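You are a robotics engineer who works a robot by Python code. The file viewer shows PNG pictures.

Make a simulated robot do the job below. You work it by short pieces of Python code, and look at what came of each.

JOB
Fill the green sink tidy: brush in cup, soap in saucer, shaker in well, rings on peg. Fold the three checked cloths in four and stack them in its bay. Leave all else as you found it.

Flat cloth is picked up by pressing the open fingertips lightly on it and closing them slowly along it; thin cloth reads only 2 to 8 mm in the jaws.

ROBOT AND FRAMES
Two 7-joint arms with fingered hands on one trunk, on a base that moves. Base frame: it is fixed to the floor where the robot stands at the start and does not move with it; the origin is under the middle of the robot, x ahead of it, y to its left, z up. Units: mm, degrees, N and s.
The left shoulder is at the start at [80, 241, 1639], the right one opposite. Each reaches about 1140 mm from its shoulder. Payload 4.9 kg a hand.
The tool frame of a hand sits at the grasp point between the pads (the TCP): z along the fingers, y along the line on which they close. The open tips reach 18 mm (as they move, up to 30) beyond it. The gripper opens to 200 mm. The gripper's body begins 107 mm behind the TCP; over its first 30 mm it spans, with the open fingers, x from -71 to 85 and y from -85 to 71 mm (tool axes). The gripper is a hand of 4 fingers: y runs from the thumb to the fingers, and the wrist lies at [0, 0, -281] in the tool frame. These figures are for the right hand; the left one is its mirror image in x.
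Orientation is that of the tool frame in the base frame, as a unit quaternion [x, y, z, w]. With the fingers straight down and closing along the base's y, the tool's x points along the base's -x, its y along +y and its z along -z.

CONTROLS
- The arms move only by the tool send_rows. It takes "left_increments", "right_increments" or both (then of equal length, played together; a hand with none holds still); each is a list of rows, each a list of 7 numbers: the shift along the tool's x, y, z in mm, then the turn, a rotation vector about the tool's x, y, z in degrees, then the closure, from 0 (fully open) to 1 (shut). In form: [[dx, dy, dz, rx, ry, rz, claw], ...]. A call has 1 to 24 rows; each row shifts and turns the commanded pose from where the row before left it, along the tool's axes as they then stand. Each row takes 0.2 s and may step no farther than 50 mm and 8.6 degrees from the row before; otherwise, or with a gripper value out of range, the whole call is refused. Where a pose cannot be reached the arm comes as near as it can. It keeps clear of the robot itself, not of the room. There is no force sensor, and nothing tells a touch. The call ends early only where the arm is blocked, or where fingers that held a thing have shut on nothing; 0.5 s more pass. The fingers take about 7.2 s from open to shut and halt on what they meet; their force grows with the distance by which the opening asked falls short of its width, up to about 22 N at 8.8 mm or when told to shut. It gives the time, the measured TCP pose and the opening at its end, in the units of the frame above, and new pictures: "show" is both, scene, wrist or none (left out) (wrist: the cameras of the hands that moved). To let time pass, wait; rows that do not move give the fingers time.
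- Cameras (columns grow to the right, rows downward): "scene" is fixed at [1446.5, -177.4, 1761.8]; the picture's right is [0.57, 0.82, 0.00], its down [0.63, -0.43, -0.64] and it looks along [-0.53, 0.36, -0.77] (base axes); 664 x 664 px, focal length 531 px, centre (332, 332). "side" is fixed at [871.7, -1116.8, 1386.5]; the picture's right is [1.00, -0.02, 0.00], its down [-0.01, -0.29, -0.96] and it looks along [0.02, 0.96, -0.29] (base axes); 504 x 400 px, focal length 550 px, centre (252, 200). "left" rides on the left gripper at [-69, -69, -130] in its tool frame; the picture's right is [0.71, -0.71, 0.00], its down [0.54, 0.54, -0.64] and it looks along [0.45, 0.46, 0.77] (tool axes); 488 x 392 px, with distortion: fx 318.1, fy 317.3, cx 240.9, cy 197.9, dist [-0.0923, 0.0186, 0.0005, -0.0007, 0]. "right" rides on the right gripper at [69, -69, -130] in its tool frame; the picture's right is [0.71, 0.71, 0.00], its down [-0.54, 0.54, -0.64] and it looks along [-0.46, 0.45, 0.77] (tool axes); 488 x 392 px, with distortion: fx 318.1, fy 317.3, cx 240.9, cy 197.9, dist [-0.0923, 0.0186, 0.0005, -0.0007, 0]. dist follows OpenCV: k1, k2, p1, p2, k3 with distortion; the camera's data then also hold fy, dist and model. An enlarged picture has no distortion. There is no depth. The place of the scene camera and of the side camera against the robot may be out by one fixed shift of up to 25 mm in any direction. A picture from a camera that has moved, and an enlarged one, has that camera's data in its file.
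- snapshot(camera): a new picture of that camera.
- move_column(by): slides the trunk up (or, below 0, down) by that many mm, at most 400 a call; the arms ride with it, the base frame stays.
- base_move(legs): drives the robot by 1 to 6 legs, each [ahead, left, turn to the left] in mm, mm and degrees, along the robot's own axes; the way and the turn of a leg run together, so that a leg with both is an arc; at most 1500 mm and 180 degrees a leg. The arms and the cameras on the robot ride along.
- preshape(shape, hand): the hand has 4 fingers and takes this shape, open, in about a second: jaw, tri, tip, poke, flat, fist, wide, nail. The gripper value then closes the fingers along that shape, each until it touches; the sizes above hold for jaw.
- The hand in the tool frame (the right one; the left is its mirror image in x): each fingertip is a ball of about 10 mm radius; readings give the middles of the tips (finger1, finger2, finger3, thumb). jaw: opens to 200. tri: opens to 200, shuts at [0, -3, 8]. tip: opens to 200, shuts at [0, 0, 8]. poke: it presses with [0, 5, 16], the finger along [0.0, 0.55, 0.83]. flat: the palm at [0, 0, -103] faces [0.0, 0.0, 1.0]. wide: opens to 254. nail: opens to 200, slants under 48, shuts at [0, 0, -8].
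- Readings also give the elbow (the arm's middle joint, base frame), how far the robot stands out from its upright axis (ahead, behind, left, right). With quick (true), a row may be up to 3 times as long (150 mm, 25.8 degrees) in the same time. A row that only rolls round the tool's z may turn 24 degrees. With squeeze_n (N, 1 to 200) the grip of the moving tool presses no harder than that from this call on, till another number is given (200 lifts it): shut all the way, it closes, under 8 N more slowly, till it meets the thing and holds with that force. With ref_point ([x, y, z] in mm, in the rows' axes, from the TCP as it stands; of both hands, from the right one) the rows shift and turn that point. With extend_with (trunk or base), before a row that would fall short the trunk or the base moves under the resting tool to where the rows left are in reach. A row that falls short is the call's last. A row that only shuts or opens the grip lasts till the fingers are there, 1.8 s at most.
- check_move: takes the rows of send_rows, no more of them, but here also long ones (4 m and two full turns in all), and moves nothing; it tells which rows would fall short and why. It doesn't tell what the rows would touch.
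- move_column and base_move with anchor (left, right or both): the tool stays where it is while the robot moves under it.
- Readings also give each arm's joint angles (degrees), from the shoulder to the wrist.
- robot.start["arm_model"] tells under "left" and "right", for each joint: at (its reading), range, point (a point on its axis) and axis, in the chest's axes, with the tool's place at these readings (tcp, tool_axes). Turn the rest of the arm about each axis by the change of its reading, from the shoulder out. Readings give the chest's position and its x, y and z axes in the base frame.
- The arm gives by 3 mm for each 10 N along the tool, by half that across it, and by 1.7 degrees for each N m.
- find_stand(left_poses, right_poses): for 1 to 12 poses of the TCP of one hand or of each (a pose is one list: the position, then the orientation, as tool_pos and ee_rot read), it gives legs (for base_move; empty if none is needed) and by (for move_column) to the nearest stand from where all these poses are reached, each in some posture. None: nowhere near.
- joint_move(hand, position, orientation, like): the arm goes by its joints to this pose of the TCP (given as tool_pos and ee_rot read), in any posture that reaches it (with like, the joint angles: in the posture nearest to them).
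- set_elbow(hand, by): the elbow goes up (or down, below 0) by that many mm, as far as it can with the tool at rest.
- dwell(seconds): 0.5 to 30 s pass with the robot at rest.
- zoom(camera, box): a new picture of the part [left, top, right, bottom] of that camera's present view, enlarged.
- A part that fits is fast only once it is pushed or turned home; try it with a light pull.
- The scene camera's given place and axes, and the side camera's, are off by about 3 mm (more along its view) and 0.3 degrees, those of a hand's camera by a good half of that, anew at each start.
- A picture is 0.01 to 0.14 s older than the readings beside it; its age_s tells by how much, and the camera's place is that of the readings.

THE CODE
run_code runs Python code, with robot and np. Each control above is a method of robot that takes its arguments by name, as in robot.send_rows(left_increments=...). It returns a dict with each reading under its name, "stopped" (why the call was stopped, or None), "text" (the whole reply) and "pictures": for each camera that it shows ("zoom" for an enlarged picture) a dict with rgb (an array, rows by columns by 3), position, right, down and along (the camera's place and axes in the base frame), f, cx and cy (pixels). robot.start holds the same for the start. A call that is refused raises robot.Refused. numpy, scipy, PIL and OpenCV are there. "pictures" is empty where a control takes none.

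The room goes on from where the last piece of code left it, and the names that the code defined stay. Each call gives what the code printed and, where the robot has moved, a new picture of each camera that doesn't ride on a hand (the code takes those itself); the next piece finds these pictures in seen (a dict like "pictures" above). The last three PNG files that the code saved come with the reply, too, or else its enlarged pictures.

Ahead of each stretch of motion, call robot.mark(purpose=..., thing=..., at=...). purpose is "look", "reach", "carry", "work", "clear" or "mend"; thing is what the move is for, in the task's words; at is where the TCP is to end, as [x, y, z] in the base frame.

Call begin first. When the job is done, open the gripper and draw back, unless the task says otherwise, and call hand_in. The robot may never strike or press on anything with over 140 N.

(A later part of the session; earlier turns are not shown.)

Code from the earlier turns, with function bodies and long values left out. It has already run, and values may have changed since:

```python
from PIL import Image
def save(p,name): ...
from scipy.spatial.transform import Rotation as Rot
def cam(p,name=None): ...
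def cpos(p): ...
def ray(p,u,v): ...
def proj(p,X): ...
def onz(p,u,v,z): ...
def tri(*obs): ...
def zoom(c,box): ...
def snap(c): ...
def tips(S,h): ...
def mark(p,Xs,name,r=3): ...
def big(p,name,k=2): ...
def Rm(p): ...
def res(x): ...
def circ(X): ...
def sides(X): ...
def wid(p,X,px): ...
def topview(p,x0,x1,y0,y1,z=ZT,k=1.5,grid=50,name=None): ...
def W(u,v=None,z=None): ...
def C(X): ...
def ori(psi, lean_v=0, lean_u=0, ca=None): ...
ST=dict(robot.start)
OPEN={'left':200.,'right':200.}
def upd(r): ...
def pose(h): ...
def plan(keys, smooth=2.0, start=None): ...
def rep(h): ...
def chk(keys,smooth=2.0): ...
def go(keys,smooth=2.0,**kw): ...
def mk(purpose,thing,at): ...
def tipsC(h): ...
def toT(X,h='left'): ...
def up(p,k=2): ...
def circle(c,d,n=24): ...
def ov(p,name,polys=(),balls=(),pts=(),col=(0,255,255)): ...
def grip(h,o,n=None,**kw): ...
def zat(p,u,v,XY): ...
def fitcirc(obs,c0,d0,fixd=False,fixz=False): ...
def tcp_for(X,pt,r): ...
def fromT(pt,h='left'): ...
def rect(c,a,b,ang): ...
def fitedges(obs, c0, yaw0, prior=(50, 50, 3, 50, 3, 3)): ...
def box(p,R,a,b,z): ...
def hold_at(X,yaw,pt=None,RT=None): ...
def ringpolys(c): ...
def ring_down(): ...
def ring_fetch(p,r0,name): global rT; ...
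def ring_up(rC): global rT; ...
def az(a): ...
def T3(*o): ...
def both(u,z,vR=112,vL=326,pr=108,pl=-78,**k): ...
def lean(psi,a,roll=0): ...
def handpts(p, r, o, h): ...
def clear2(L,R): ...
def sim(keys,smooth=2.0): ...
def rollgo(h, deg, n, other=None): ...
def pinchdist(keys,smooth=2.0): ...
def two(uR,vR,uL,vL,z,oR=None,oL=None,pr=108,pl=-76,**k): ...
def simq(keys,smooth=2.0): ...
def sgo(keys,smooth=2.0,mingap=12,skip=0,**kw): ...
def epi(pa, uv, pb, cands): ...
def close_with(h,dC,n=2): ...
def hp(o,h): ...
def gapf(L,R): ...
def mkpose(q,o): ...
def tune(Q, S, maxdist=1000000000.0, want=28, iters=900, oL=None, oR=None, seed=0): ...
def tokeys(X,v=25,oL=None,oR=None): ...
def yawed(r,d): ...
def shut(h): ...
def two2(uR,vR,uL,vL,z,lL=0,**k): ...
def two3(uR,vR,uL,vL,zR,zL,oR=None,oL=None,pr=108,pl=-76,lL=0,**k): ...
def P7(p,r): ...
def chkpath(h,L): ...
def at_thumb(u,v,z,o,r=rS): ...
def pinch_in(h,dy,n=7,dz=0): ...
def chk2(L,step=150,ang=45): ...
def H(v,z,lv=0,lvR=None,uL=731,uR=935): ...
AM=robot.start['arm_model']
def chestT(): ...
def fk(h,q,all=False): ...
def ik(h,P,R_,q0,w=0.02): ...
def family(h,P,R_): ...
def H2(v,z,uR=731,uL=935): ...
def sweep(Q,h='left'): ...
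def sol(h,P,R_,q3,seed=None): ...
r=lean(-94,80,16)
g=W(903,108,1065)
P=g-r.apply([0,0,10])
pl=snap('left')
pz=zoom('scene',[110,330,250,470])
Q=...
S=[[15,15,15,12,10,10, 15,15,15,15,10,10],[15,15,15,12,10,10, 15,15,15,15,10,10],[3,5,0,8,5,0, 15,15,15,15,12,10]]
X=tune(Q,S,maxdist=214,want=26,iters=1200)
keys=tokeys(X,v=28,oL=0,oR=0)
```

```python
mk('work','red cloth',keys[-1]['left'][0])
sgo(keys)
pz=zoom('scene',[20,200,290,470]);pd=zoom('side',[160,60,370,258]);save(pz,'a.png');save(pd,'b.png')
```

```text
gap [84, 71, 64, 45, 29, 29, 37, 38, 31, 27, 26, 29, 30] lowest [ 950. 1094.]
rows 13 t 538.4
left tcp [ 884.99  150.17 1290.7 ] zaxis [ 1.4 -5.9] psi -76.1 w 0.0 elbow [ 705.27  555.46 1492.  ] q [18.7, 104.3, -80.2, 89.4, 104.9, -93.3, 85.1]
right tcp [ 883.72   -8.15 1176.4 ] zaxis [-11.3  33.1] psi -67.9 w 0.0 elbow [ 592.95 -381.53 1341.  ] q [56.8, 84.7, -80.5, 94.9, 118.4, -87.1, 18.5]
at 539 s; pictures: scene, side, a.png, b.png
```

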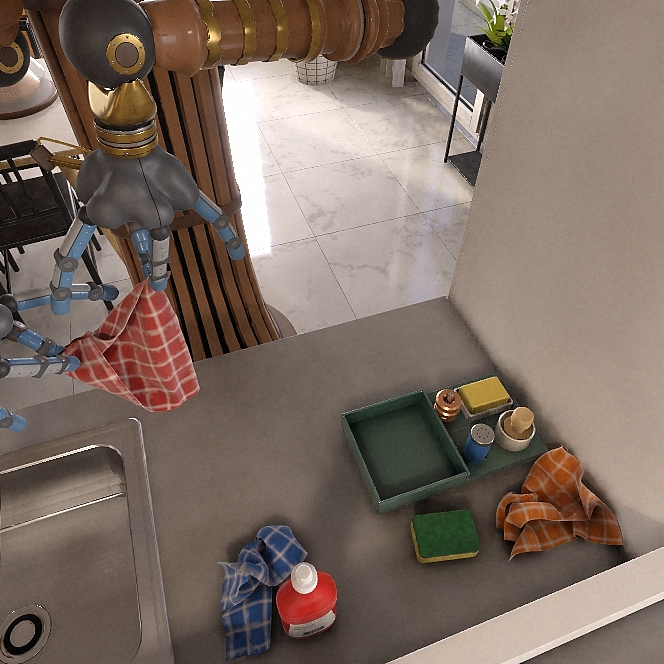

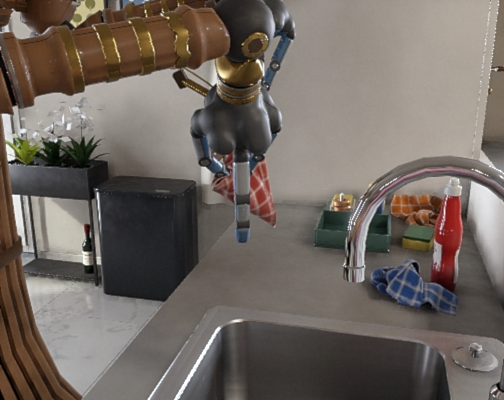

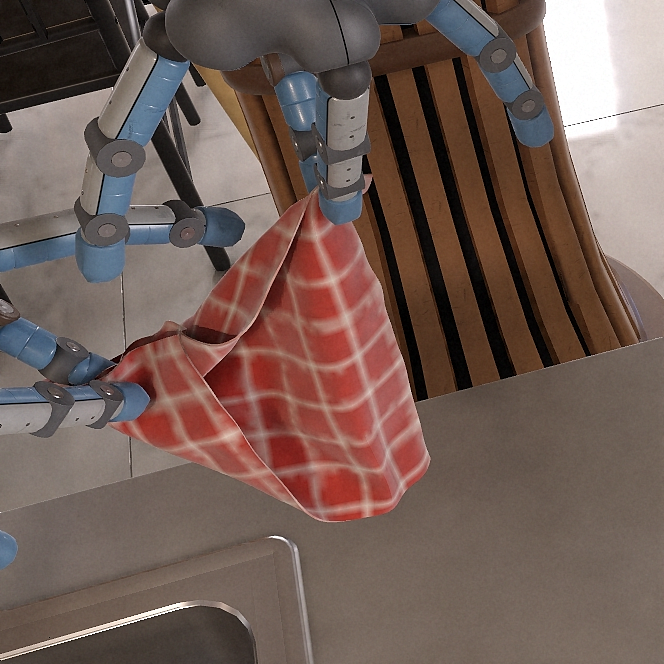

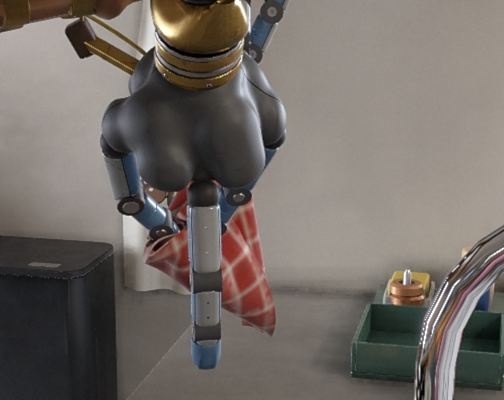

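```python
rep('left');rep('right');print(OPEN)
p,r=pose('right')
rT=lean(90,65,0)
d=(r.inv()*rT);print(np.degrees(d.as_rotvec()))
print(np.round(np.array(AM['right']['range'])))
for th in(0,-50,-100,-150):
    q,e=ik('right',W(870,-130,1130),lean(-70,-35,-3)*Rot.from_euler('z',th,degrees=True),ST['right_joint angles']);print(th,np.round(q),round(e,1))
```

```text
left tcp [ 884.99  150.17 1290.7 ] zaxis [ 1.4 -5.9] psi -76.1 w 0.0 elbow [ 705.27  555.46 1492.  ] q [18.7, 104.3, -80.2, 89.4, 104.9, -93.3, 85.1]
right tcp [ 883.72   -8.15 1176.4 ] zaxis [-11.3  33.1] psi -67.9 w 0.0 elbow [ 592.95 -381.53 1341.  ] q [56.8, 84.7, -80.5, 94.9, 118.4, -87.1, 18.5]
{'left': 0.0, 'right': 0.0}
[ -41.11  -22.96 -157.74]
[[-107.  107.]
 [ -66.  124.]
 [-147.  147.]
 [   2.  147.]
 [-164.  164.]
 [-115.  115.]
 [-172.  172.]]
0 [ 65.  82. -83.  90. 116. -93.   6.] 0.0
-50 [ 64.  77. -78.  90. 112. -97. -42.] 0.0
-100 [  63.   74.  -74.   90.  109. -100.  -91.] 0.0
-150 [  63.   72.  -71.   90.  106. -103. -140.] 0.0
at 539 s; pictures: none, as the robot has not moved
```

```python
p,r=pose('right')
rT=lean(85,62,0);rv=(r.inv()*rT).as_rotvec()
keys=[{'right':(p+W(0,4,-6),r,28)},
      {'right':(p+W(-5,-70,-10),r,44),'v':30},
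      {'right':(W(870,-125,1145),r*Rot.from_rotvec(rv*0.35),44)},
      {'right':(W(865,-140,1125),rT,44)}]
chk(keys)
mk('clear','red cloth',keys[-1]['right'][0])
sgo(keys)
pr=snap('right');pz=zoom('scene',[70,250,290,470]);save(up(pr),'a.png');save(pz,'b.png')
```

```text
rows 30
every row is in reach
right fingertips at the last pose, as now bent (base frame): [[782.0, -406.0, 1019.0], [795.0, -348.0, 1117.0], [819.0, -304.0, 1224.0], [813.0, -355.0, 1119.0]]
gap [26, 26, 26, 26, 26, 29, 39, 51, 67, 88, 111, 114, 113, 115, 118, 123, 127, 133, 141, 150, 161, 159, 143, 129, 116, 108, 104, 105, 109, 111] lowest [1261.  991.]
rows 30 t 549.1
right tcp [ 864.96 -141.35 1124.8 ] zaxis [ 4.6 61.5] psi 85.0 w 43.3 elbow [ 449.56 -379.58 1120.  ] q [74.3, 52.7, -63.5, 94.0, 111.4, -93.2, -155.6]
at 549 s; pictures: scene, side, a.png, b.png
```

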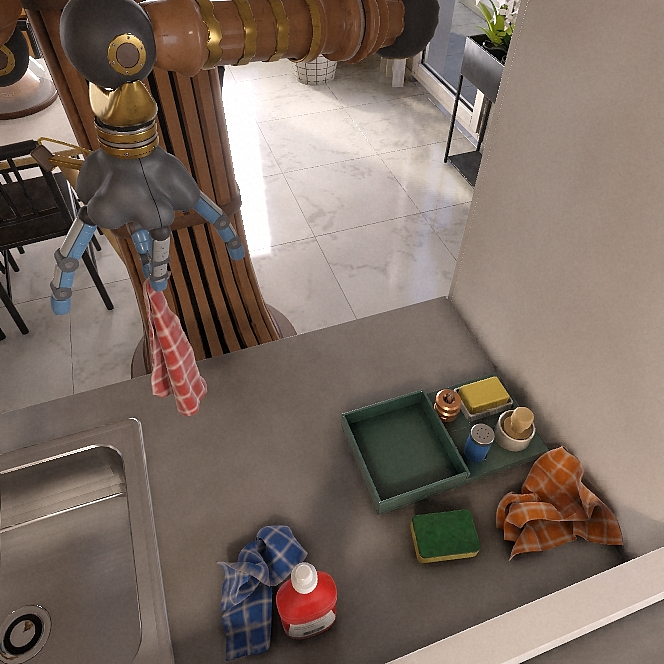

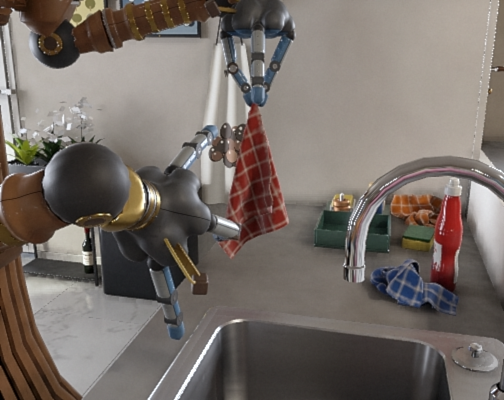

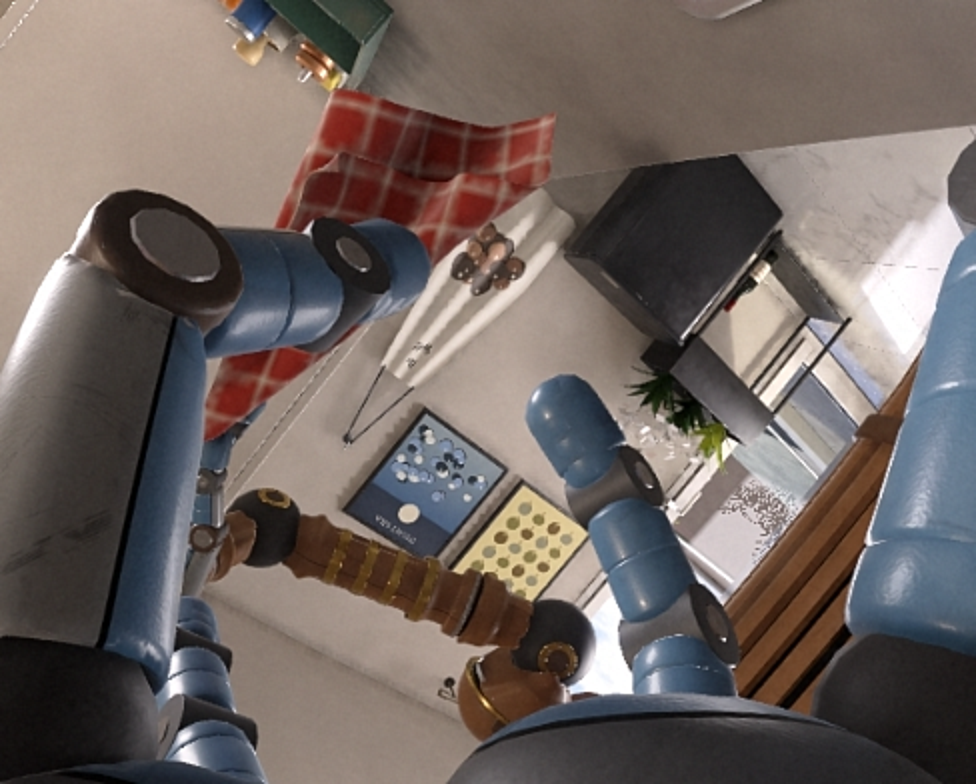

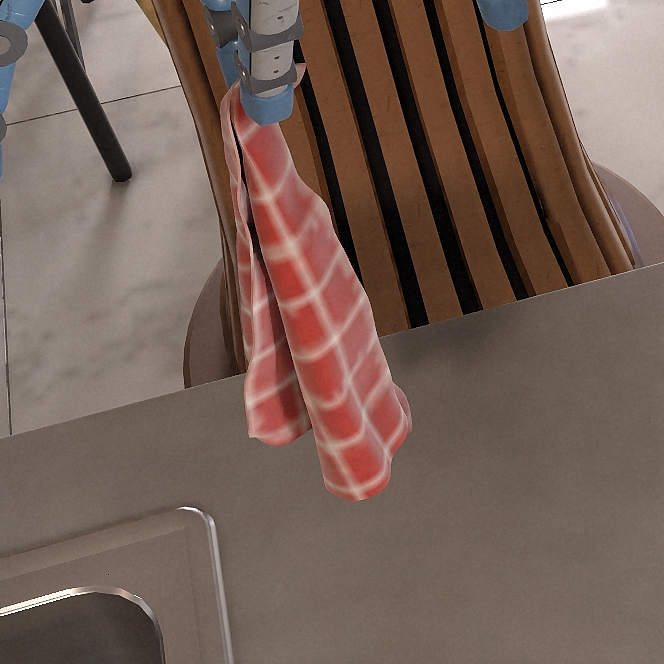

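```python
pd=zoom('side',[185,150,325,270]);pr2=zoom('right',[120,20,300,170]);pz=zoom('scene',[125,330,225,430])
save(up(pd),'a.png');save(up(pr2),'b.png');save(pz,'c.png');pd=up(pd);pr2=up(pr2)
```

```text
at 551 s; pictures: a.png, b.png, c.png
```

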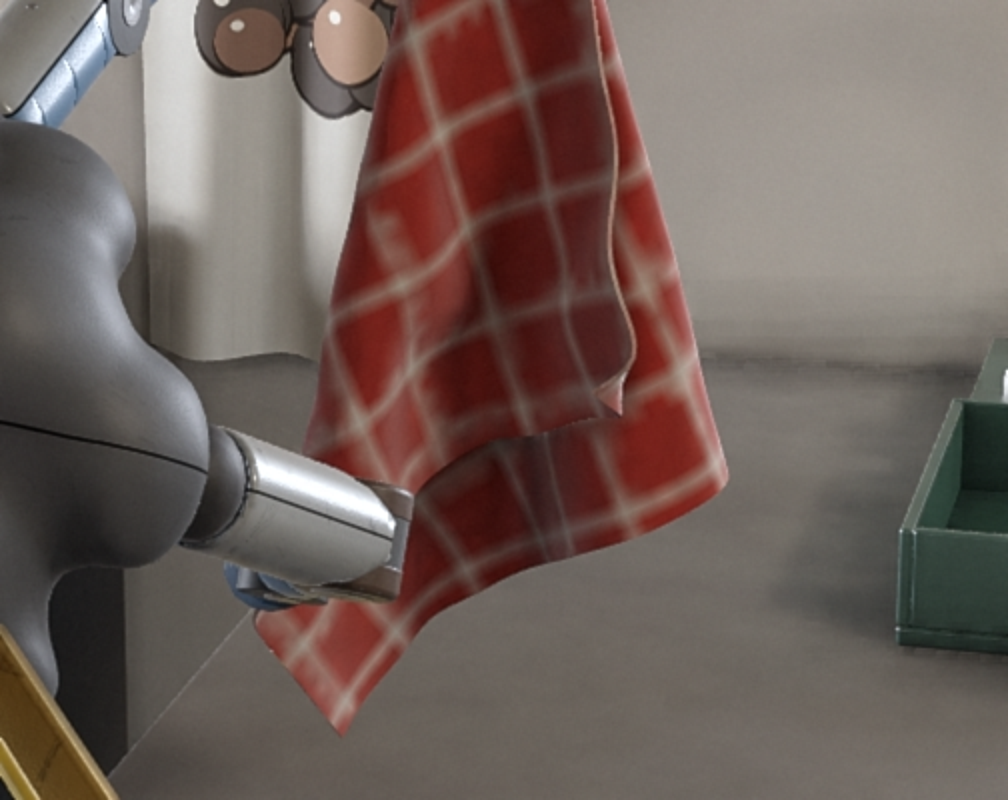

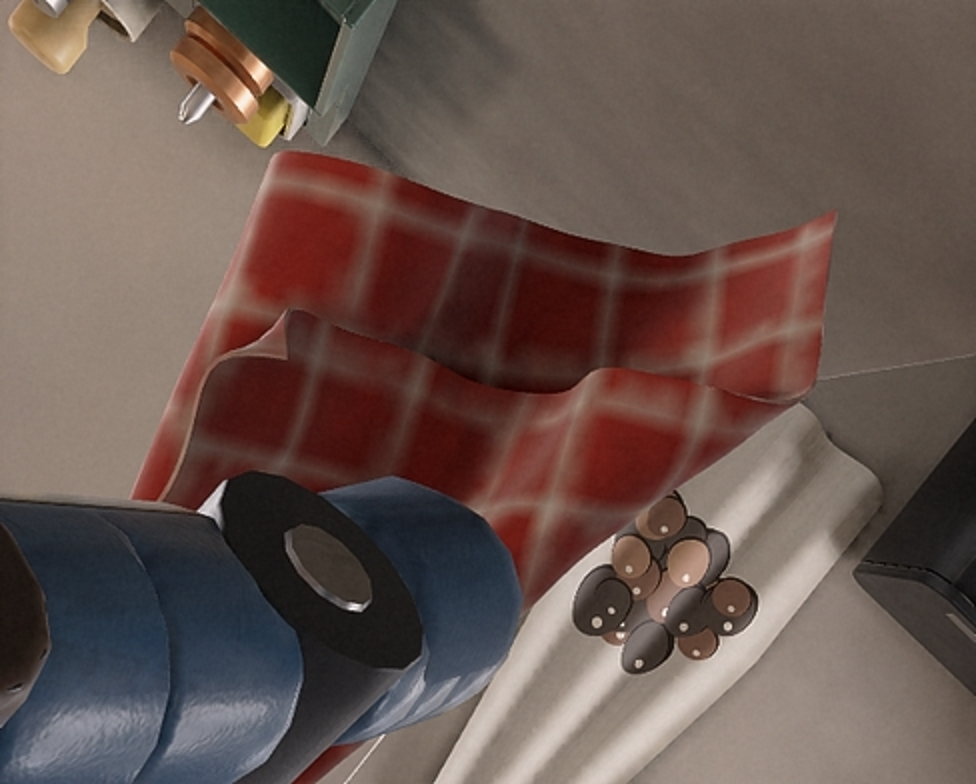

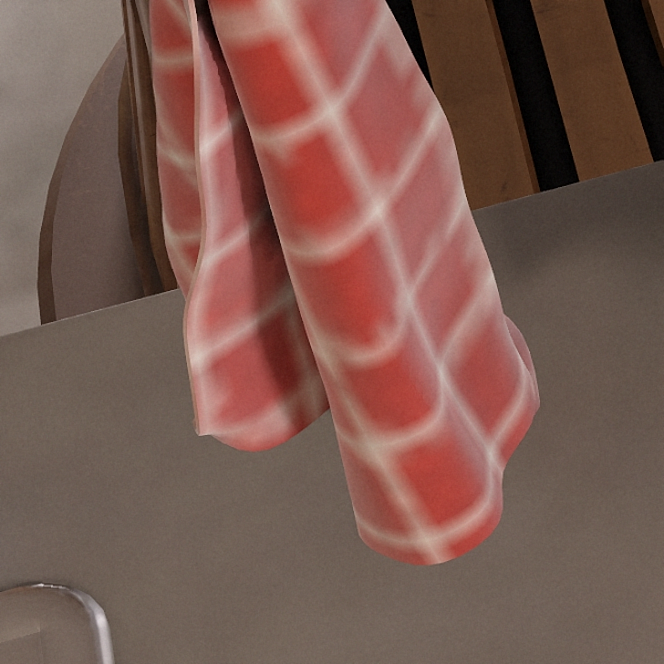

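```python
D=T3((pd,621,415),(pr2,290,310),(pz,203,435))
T3((pd,596,391),(pr2,286,359))
Ls=[(621,415),(624,375),(634,350),(625,305),(611,270),(614,200),(614,130),(598,40)]
for uv in[(215,362),(198,410),(185,462),(165,498)]: epi(pr2,uv,pd,Ls)
for uv in[(186,340),(199,270),(201,180),(196,80)]: epi(pz,uv,pd,Ls)
Lb=[(621,415),(580,422),(545,433),(500,440),(460,458),(425,485),(415,500)]
print('bottom')
for uv in[(322,318),(380,338),(432,358),(490,385),(550,393),(600,368)]: epi(pr2,uv,pd,Lb)
print('lowest');T3((pd,343,736),(pr2,836,212))
print('outer bulge');T3((pd,727,475),(pr2,275,155))
```

```text
[ 925.15   95.07 1083.45] [2.5, 2.7, 4.7]
[ 920.89   92.84 1090.23] [0.1, 0.1]
0.0 [ 931.86   83.29 1101.71] [628.48 363.79]
0.1 [ 928.87   94.91 1111.77] [627.17 315.86]
0.0 [ 924.25   96.83 1122.84] [612.45 273.62]
0.1 [ 923.01  101.58 1132.19] [612.45 236.21]
0.0 [ 923.06  100.57 1124.18] [611.21 265.17]
0.0 [ 921.77  108.85 1145.26] [614.  183.1]
0.0 [ 917.87  115.91 1169.76] [606.83  89.66]
4.8 [ 910.49  121.1  1185.62] [598.  40.]
bottom
0.0 [ 920.09  117.71 1074.95] [611.1  416.69]
0.0 [ 906.44  129.74 1067.72] [572.76 424.28]
0.1 [ 893.46  134.45 1061.99] [532.59 434.93]
0.0 [ 878.72  126.76 1058.38] [476.55 450.55]
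0.0 [ 867.48  113.65 1051.82] [427.41 483.14]
0.1 [ 836.94  281.19 1003.62] [466.9 454.9]
lowest
[833.26 143.54 957.53] [0.2, 0.2]
outer bulge
[ 950.54  140.99 1051.09] [1.6, 1.6]
at 551 s; pictures: none, as the robot has not moved
```

```python
r=lean(100,70,14);g=W(921,110,1097);P=g-r.apply([0,0,10])
keys=[{'right':(P-r.apply([0,0,70]),r,42)},{'right':(P,r,42),'v':25}]
chk(keys)
mk('reach','red cloth corner',P)
sgo(keys)
pr=zoom('right',[100,40,400,280]);pz=zoom('scene',[110,320,230,440]);save(up(pr),'a.png');save(pz,'b.png')
```

```text
rows 10
every row is in reach
right fingertips at the last pose, as now bent (base frame): [[877.0, -196.0, 972.0], [888.0, -128.0, 1104.0], [956.0, -108.0, 1237.0], [949.0, -139.0, 1089.0]]
gap [102, 76, 43, 21, 29, 47, 58, 54, 51, 51] lowest [1261.  961.]
rows 10 t 553.1
right tcp [ 922.33  101.99 1099.6 ] zaxis [-9.6 67.7] psi 95.3 w 42.5 elbow [ 580.15 -283.51 1118.  ] q [49.0, 52.8, -66.0, 83.8, 116.1, -83.6, -147.4]
at 553 s; pictures: scene, side, a.png, b.png
```

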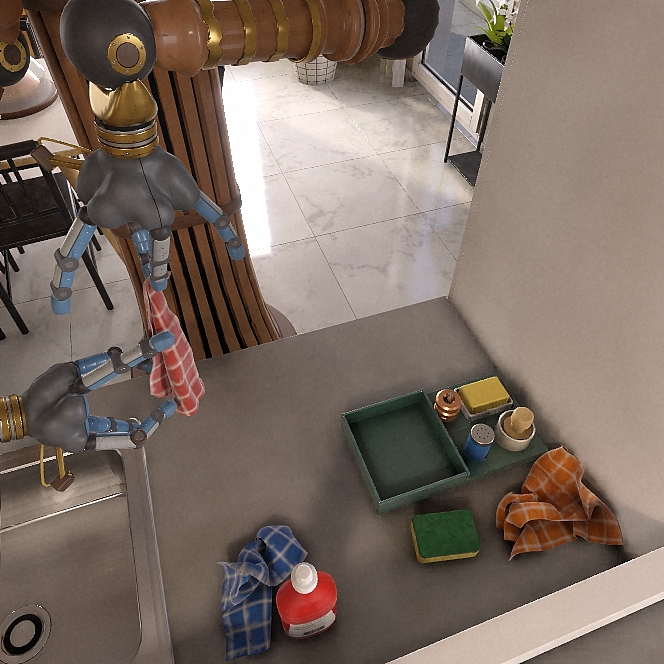

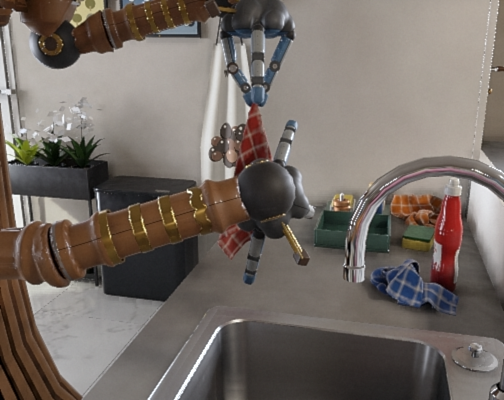

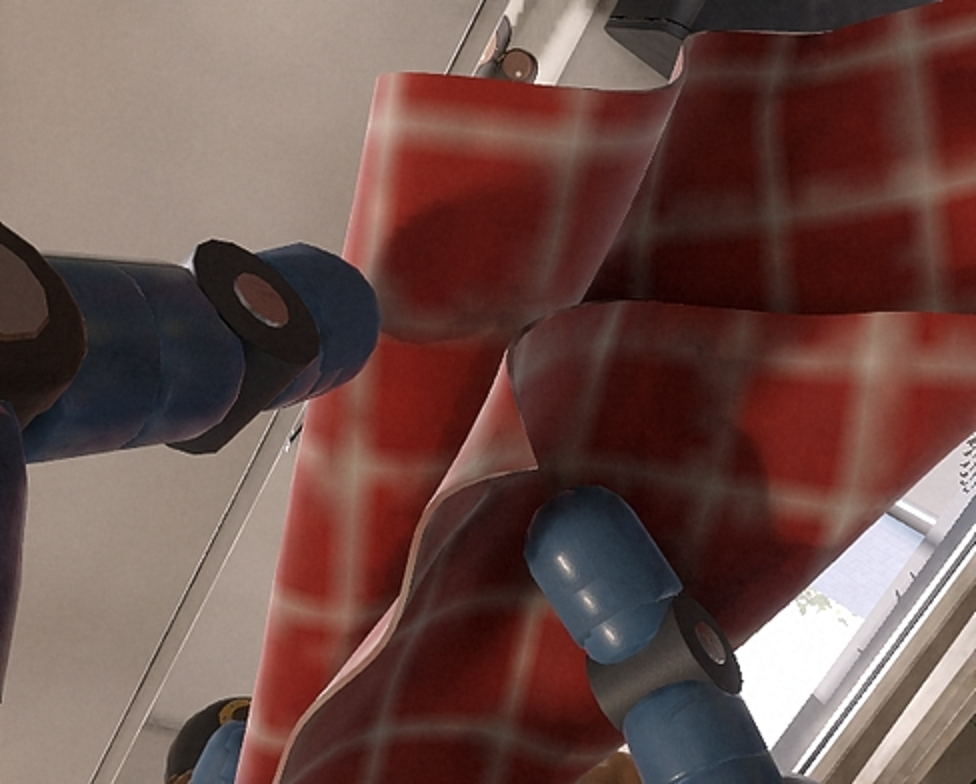

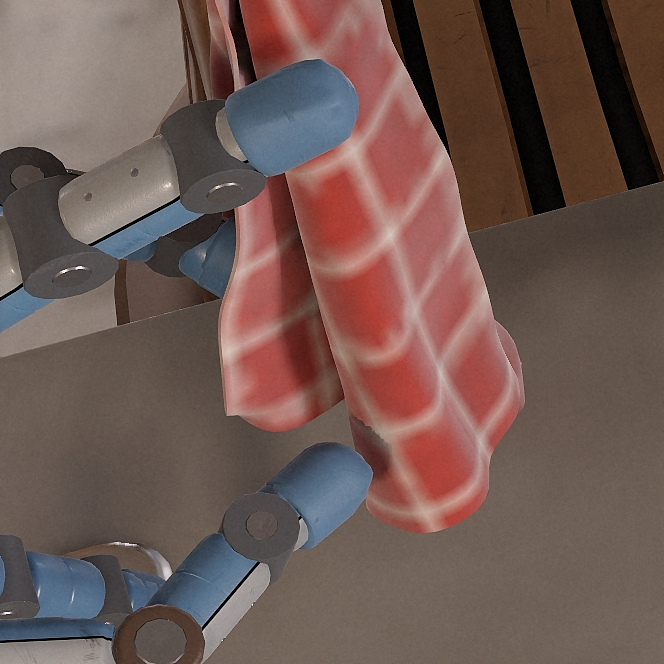

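```python
pru=up(pr);p,r=pose('right')
for a,b in[((537,468),(286,359)),((508,350),(290,310)),((425,512),(215,362)),((640,300),(322,318))]:
    X,e=tri((pru,*a),(pr2,*b));print(C(X),e,'tool',np.round(r.inv().apply(X-p),1))
ov(pru,'a.png',balls=[p+r.apply([0,y,10]) for y in(-20,-10,0,10,20)])
```

```text
[ 920.71   83.57 1090.79] [0.3, 0.3] tool [ 15.1   1.2 -13.8]
[ 926.19   99.8  1079.65] [1.0, 1.0] tool [18.3 -8.2  4.1]
[ 932.4    84.16 1102.47] [1.0, 1.0] tool [  2.1  -7.5 -19.2]
[ 918.91   88.12 1070.47] [8.1, 8.1] tool [32.3 -2.2 -2.4]
at 553 s; pictures: a.png
```

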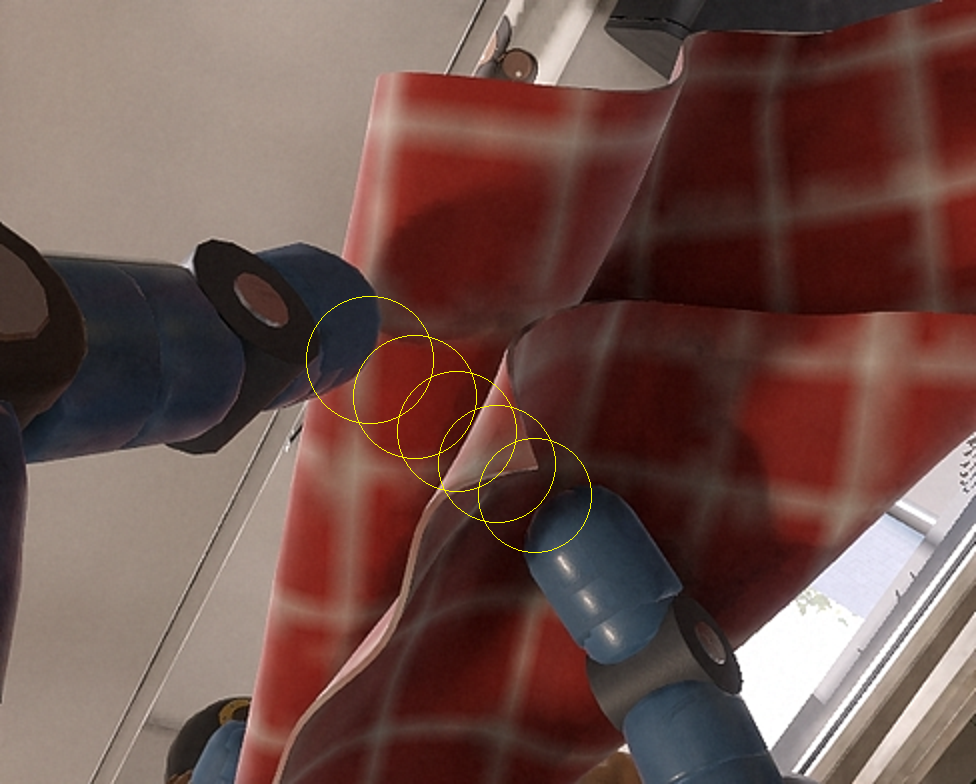

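```python
p,r=pose('right')
close_with('right',C(r.apply([0,-3,-8])),n=2)
pr=zoom('right',[100,40,400,280]);pz=zoom('scene',[110,320,230,440]);save(up(pr),'a.png');save(pz,'b.png')
```

```text
close None 554.2 12.9 [[143.2, 0.1, -10.0], [0.6, 18.1, 7.8], [-146.2, 0.1, -13.2], [-0.5, -15.9, 8.8]]
right tcp [ 927.04   94.45 1102.2 ] zaxis [-9.6 67.7] psi 95.2 w 12.9 elbow [ 582.34 -283.96 1122.  ] q [48.8, 53.3, -65.4, 82.7, 116.4, -84.4, -147.9]
at 555 s; pictures: scene, side, a.png, b.png
```

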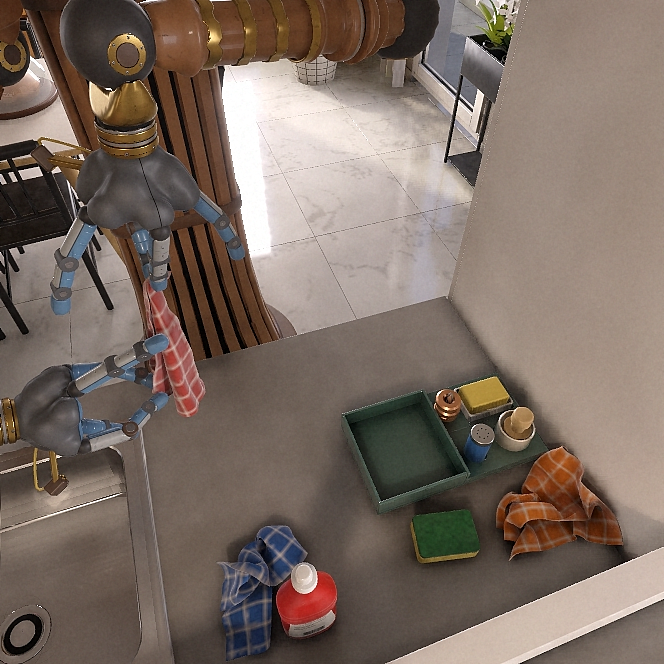

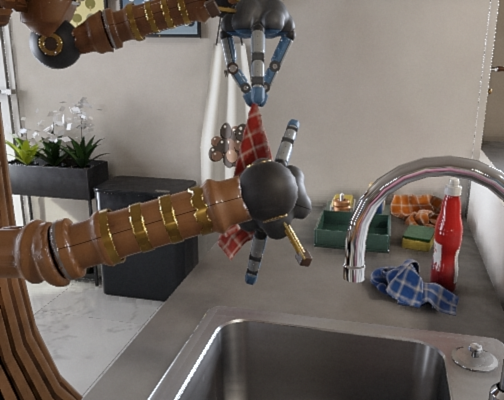

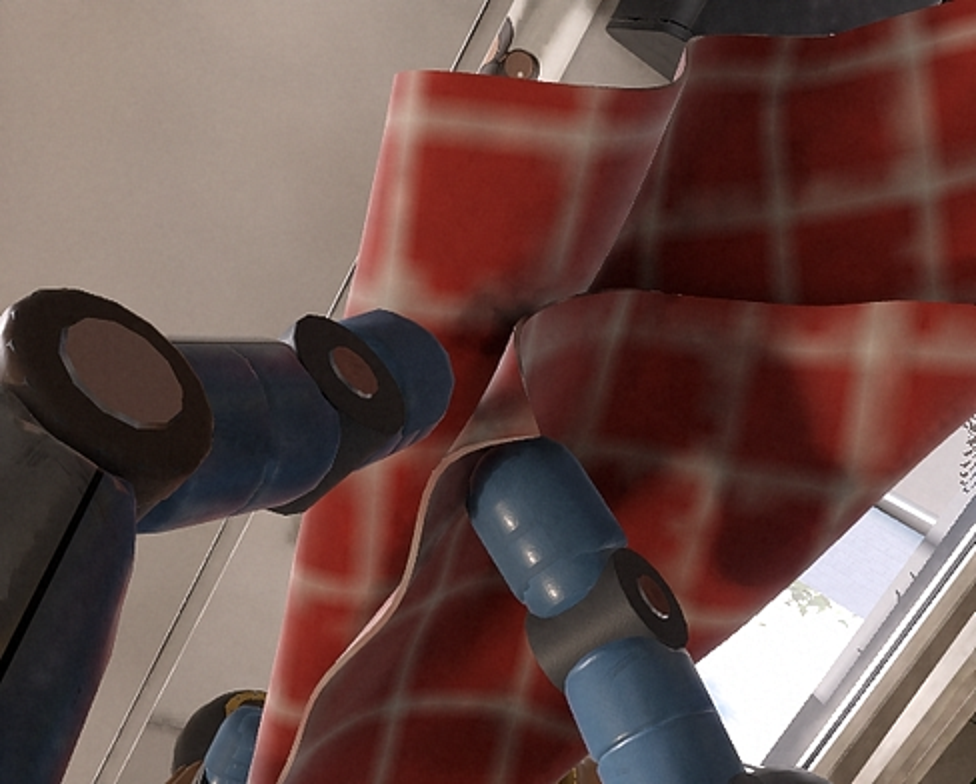

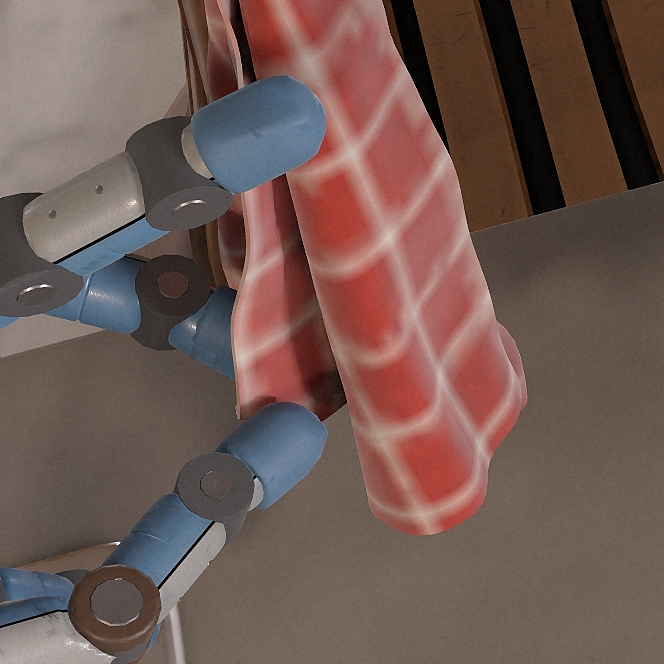

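```python
shut('right')
pr=zoom('right',[100,40,400,280]);pz=zoom('scene',[110,320,230,440]);save(up(pr),'a.png');save(pz,'b.png')
pL=pose('left');pR=pose('right')
print(np.linalg.norm(pL[0]+pL[1].apply([0,0,11])-pR[0]-pR[1].apply([0,0,11])))
```

```text
shut None 557.8 0.0 [[121.2, 0.6, 5.1], [8.2, 1.1, 9.1], [-116.2, 1.0, 5.9], [-0.3, -9.8, 12.2]]
191.87781034132698
at 558 s; pictures: scene, side, a.png, b.png
```

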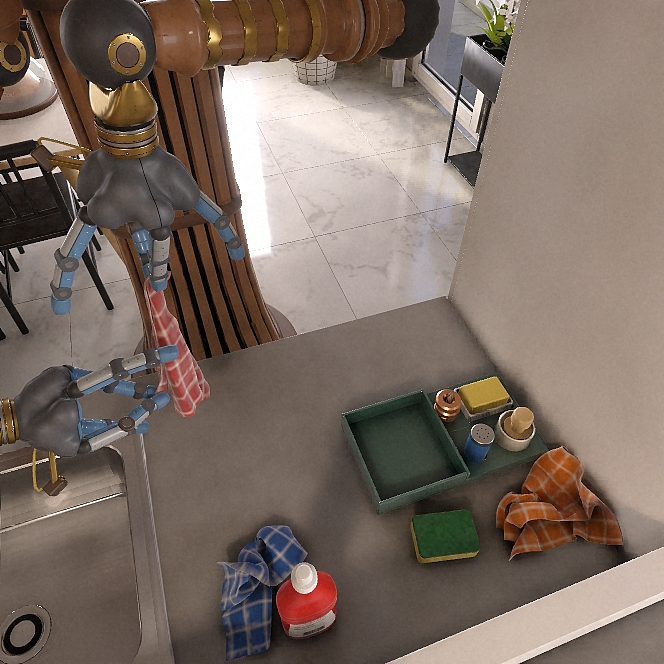

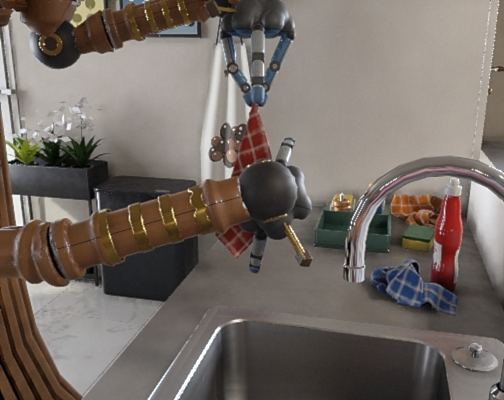

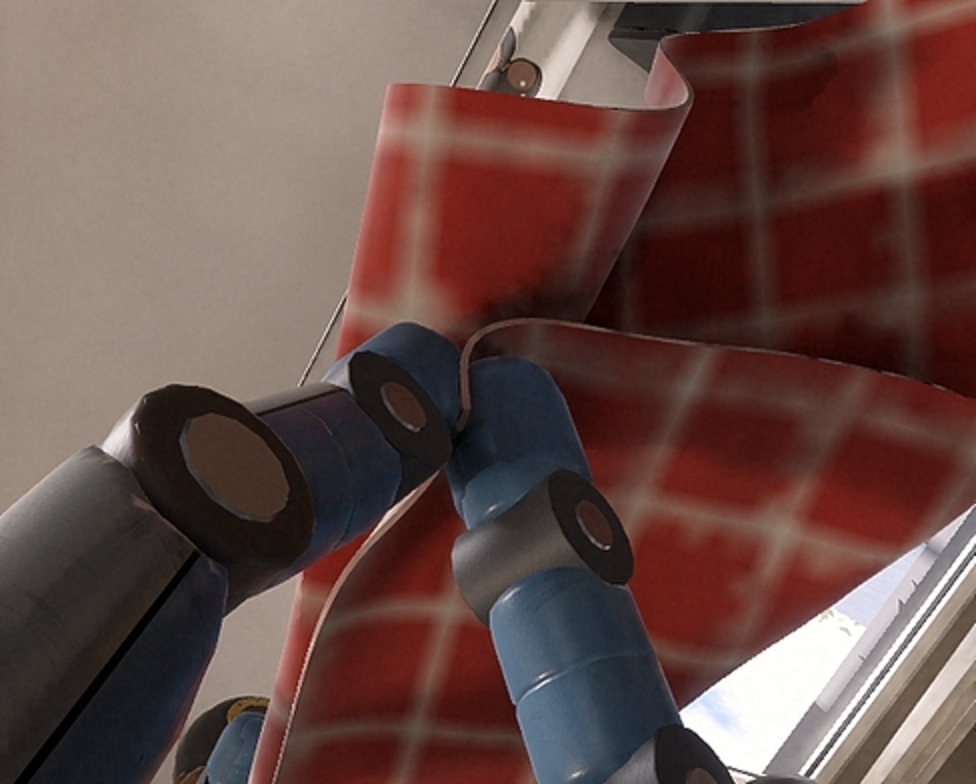

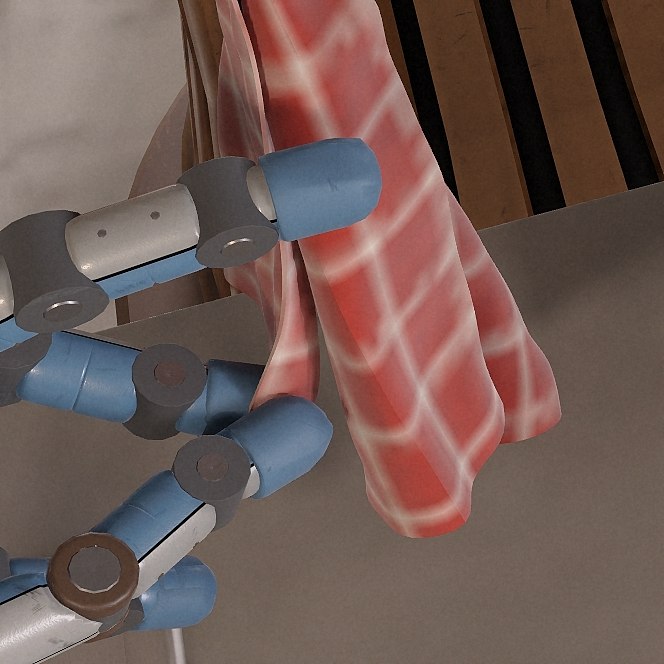

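```python
Q=[[885,160,1268,-78,4,0, 915,35,1130,102,50,8],
   [885,150,1228,-80,0,0, 893,-35,1180,104,20,0]]
S=[[10,10,10,6,5,0, 12,12,12,8,8,8],[10,10,10,6,3,0, 12,12,12,8,8,4]]
X=tune(Q,S,maxdist=198,want=28,iters=700)
def pair(cu,cv,z,phi,d=200): 
    e=np.array([np.sin(np.radians(phi)),np.cos(np.radians(phi))])*d/2
    return {'left':(W(cu+e[0],cv+e[1],z),ori(-76-phi),0),'right':(W(cu-e[0],cv-e[1],z),ori(108-phi),0),'v':28}
keys=tokeys(X,v=28,oL=0,oR=0)+[pair(868,45,1203,15),pair(850,15,1198,40),pair(838,-25,1195,65),pair(833,-58,1188,90,202)]
pinchdist(keys);chk(keys);sim(keys)
```

```text
[ 26.3  27.8 193.5]
[[ 893  165 1271  -69    6    0  901   28 1128  105   52    1]
 [ 891  151 1230  -73   -1    0  886  -39 1177  107   20   -1]]
dist [190, 185, 184, 185, 184, 183, 186, 190, 193, 194, 197, 197, 195, 197, 197, 195, 196, 197, 196, 197, 200, 202]
rows 22
every row is in reach
left fingertips at the last pose, as now bent (base frame): [[771.0, -296.0, 1182.0], [888.0, -303.0, 1177.0], [1002.0, -300.0, 1182.0], [887.0, -288.0, 1177.0]]
right fingertips at the last pose, as now bent (base frame): [[571.0, -252.0, 1183.0], [684.0, -245.0, 1179.0], [808.0, -239.0, 1182.0], [692.0, -255.0, 1176.0]]
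gap [68, 56, 46, 38, 32, 28, 32, 35, 36, 34, 32, 31, 30, 31, 31, 30, 31, 31, 31, 31, 32, 32] lowest [1170.  985.]
at 561 s; pictures: scene, side
```

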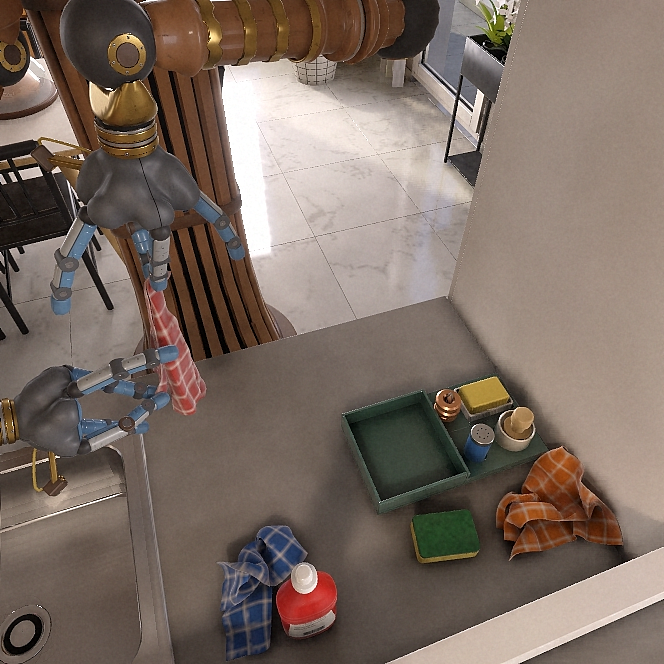

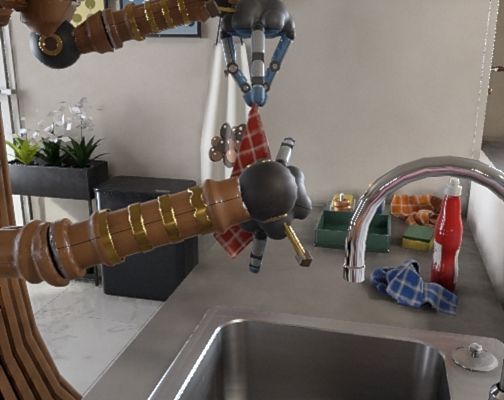

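```python
mk('work','red cloth',keys[-1]['right'][0])
sgo(keys)
pz=zoom('scene',[0,230,220,450]);pd=zoom('side',[110,130,330,305]);save(pz,'a.png');save(up(pd),'b.png')
```

```text
gap [68, 56, 46, 38, 32, 28, 32, 35, 36, 34, 32, 31, 30, 31, 31, 30, 31, 31, 31, 31, 32, 32] lowest [1170.  985.]
rows 22 t 566.3
left tcp [ 933.25  -58.55 1188.2 ] zaxis [0.2 0.3] psi -166.1 w 0.0 elbow [ 708.67  295.49 1429.  ] q [-15.6, 96.8, -88.5, 49.4, 94.0, -95.4, -12.7]
right tcp [ 731.99  -58.54 1188.2 ] zaxis [ 0.1 -0.1] psi 18.1 w 0.0 elbow [ 533.41 -418.19 1454.  ] q [65.8, 99.3, -80.4, 130.6, 103.0, -91.3, -40.5]
at 567 s; pictures: scene, side, a.png, b.png
```

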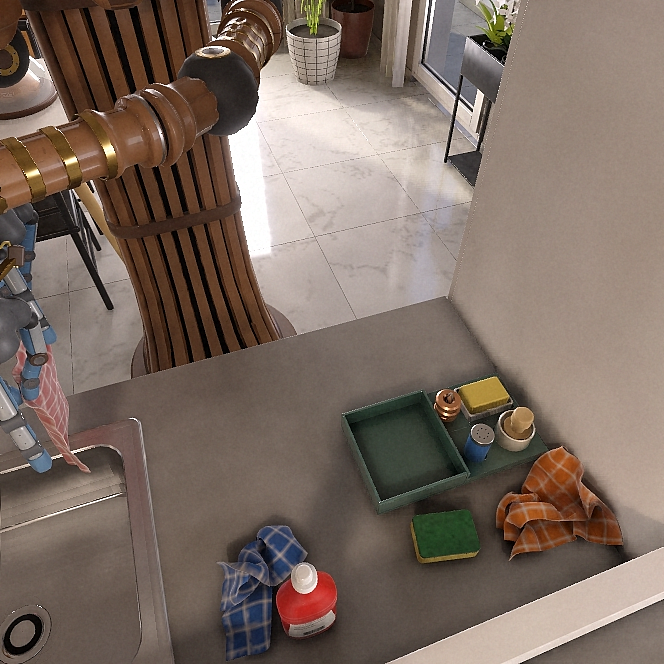

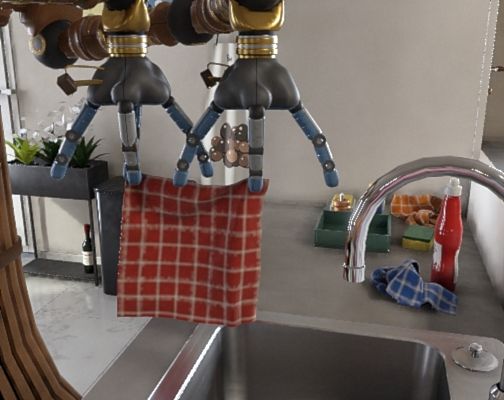

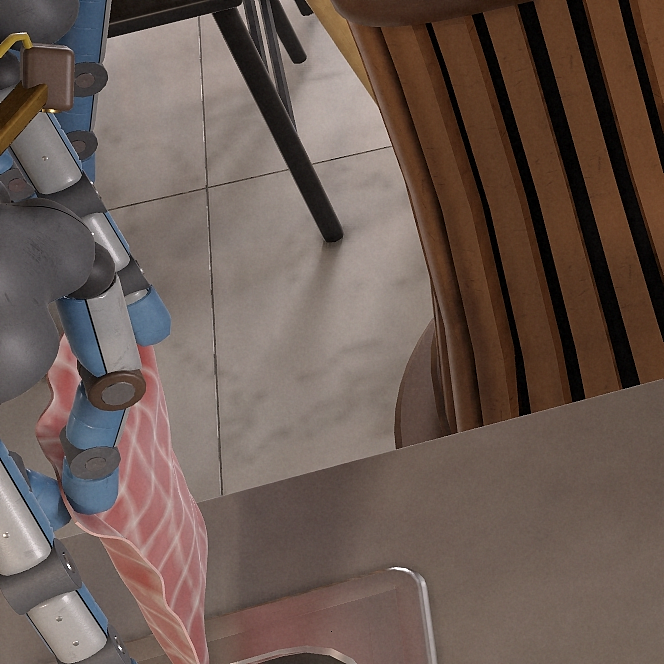

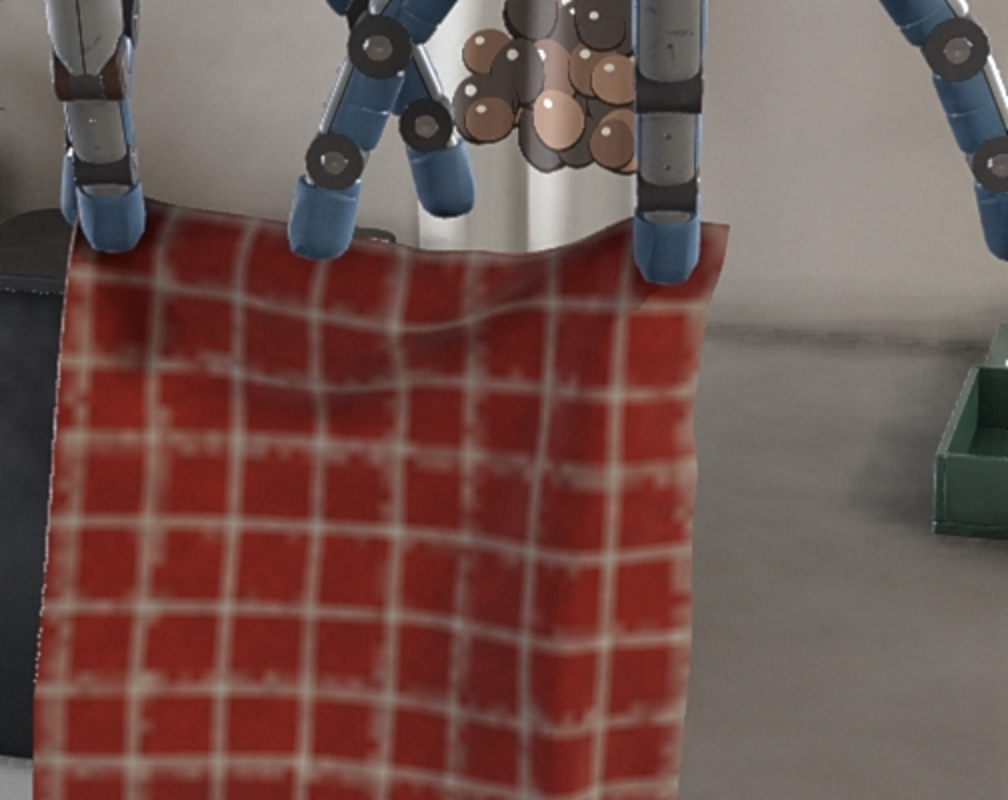

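```python
pd=up(zoom('side',[100,160,290,340]));pz=zoom('scene',[0,360,140,500]);pl=snap('left');pr=snap('right')
save(pd,'a.png');save(pz,'b.png')
im=np.hstack([pl['rgb'],pr['rgb']]);Image.fromarray(im).resize((1464,588)).save('c.png')
```

```text
at 568 s; pictures: a.png, b.png, c.png
```

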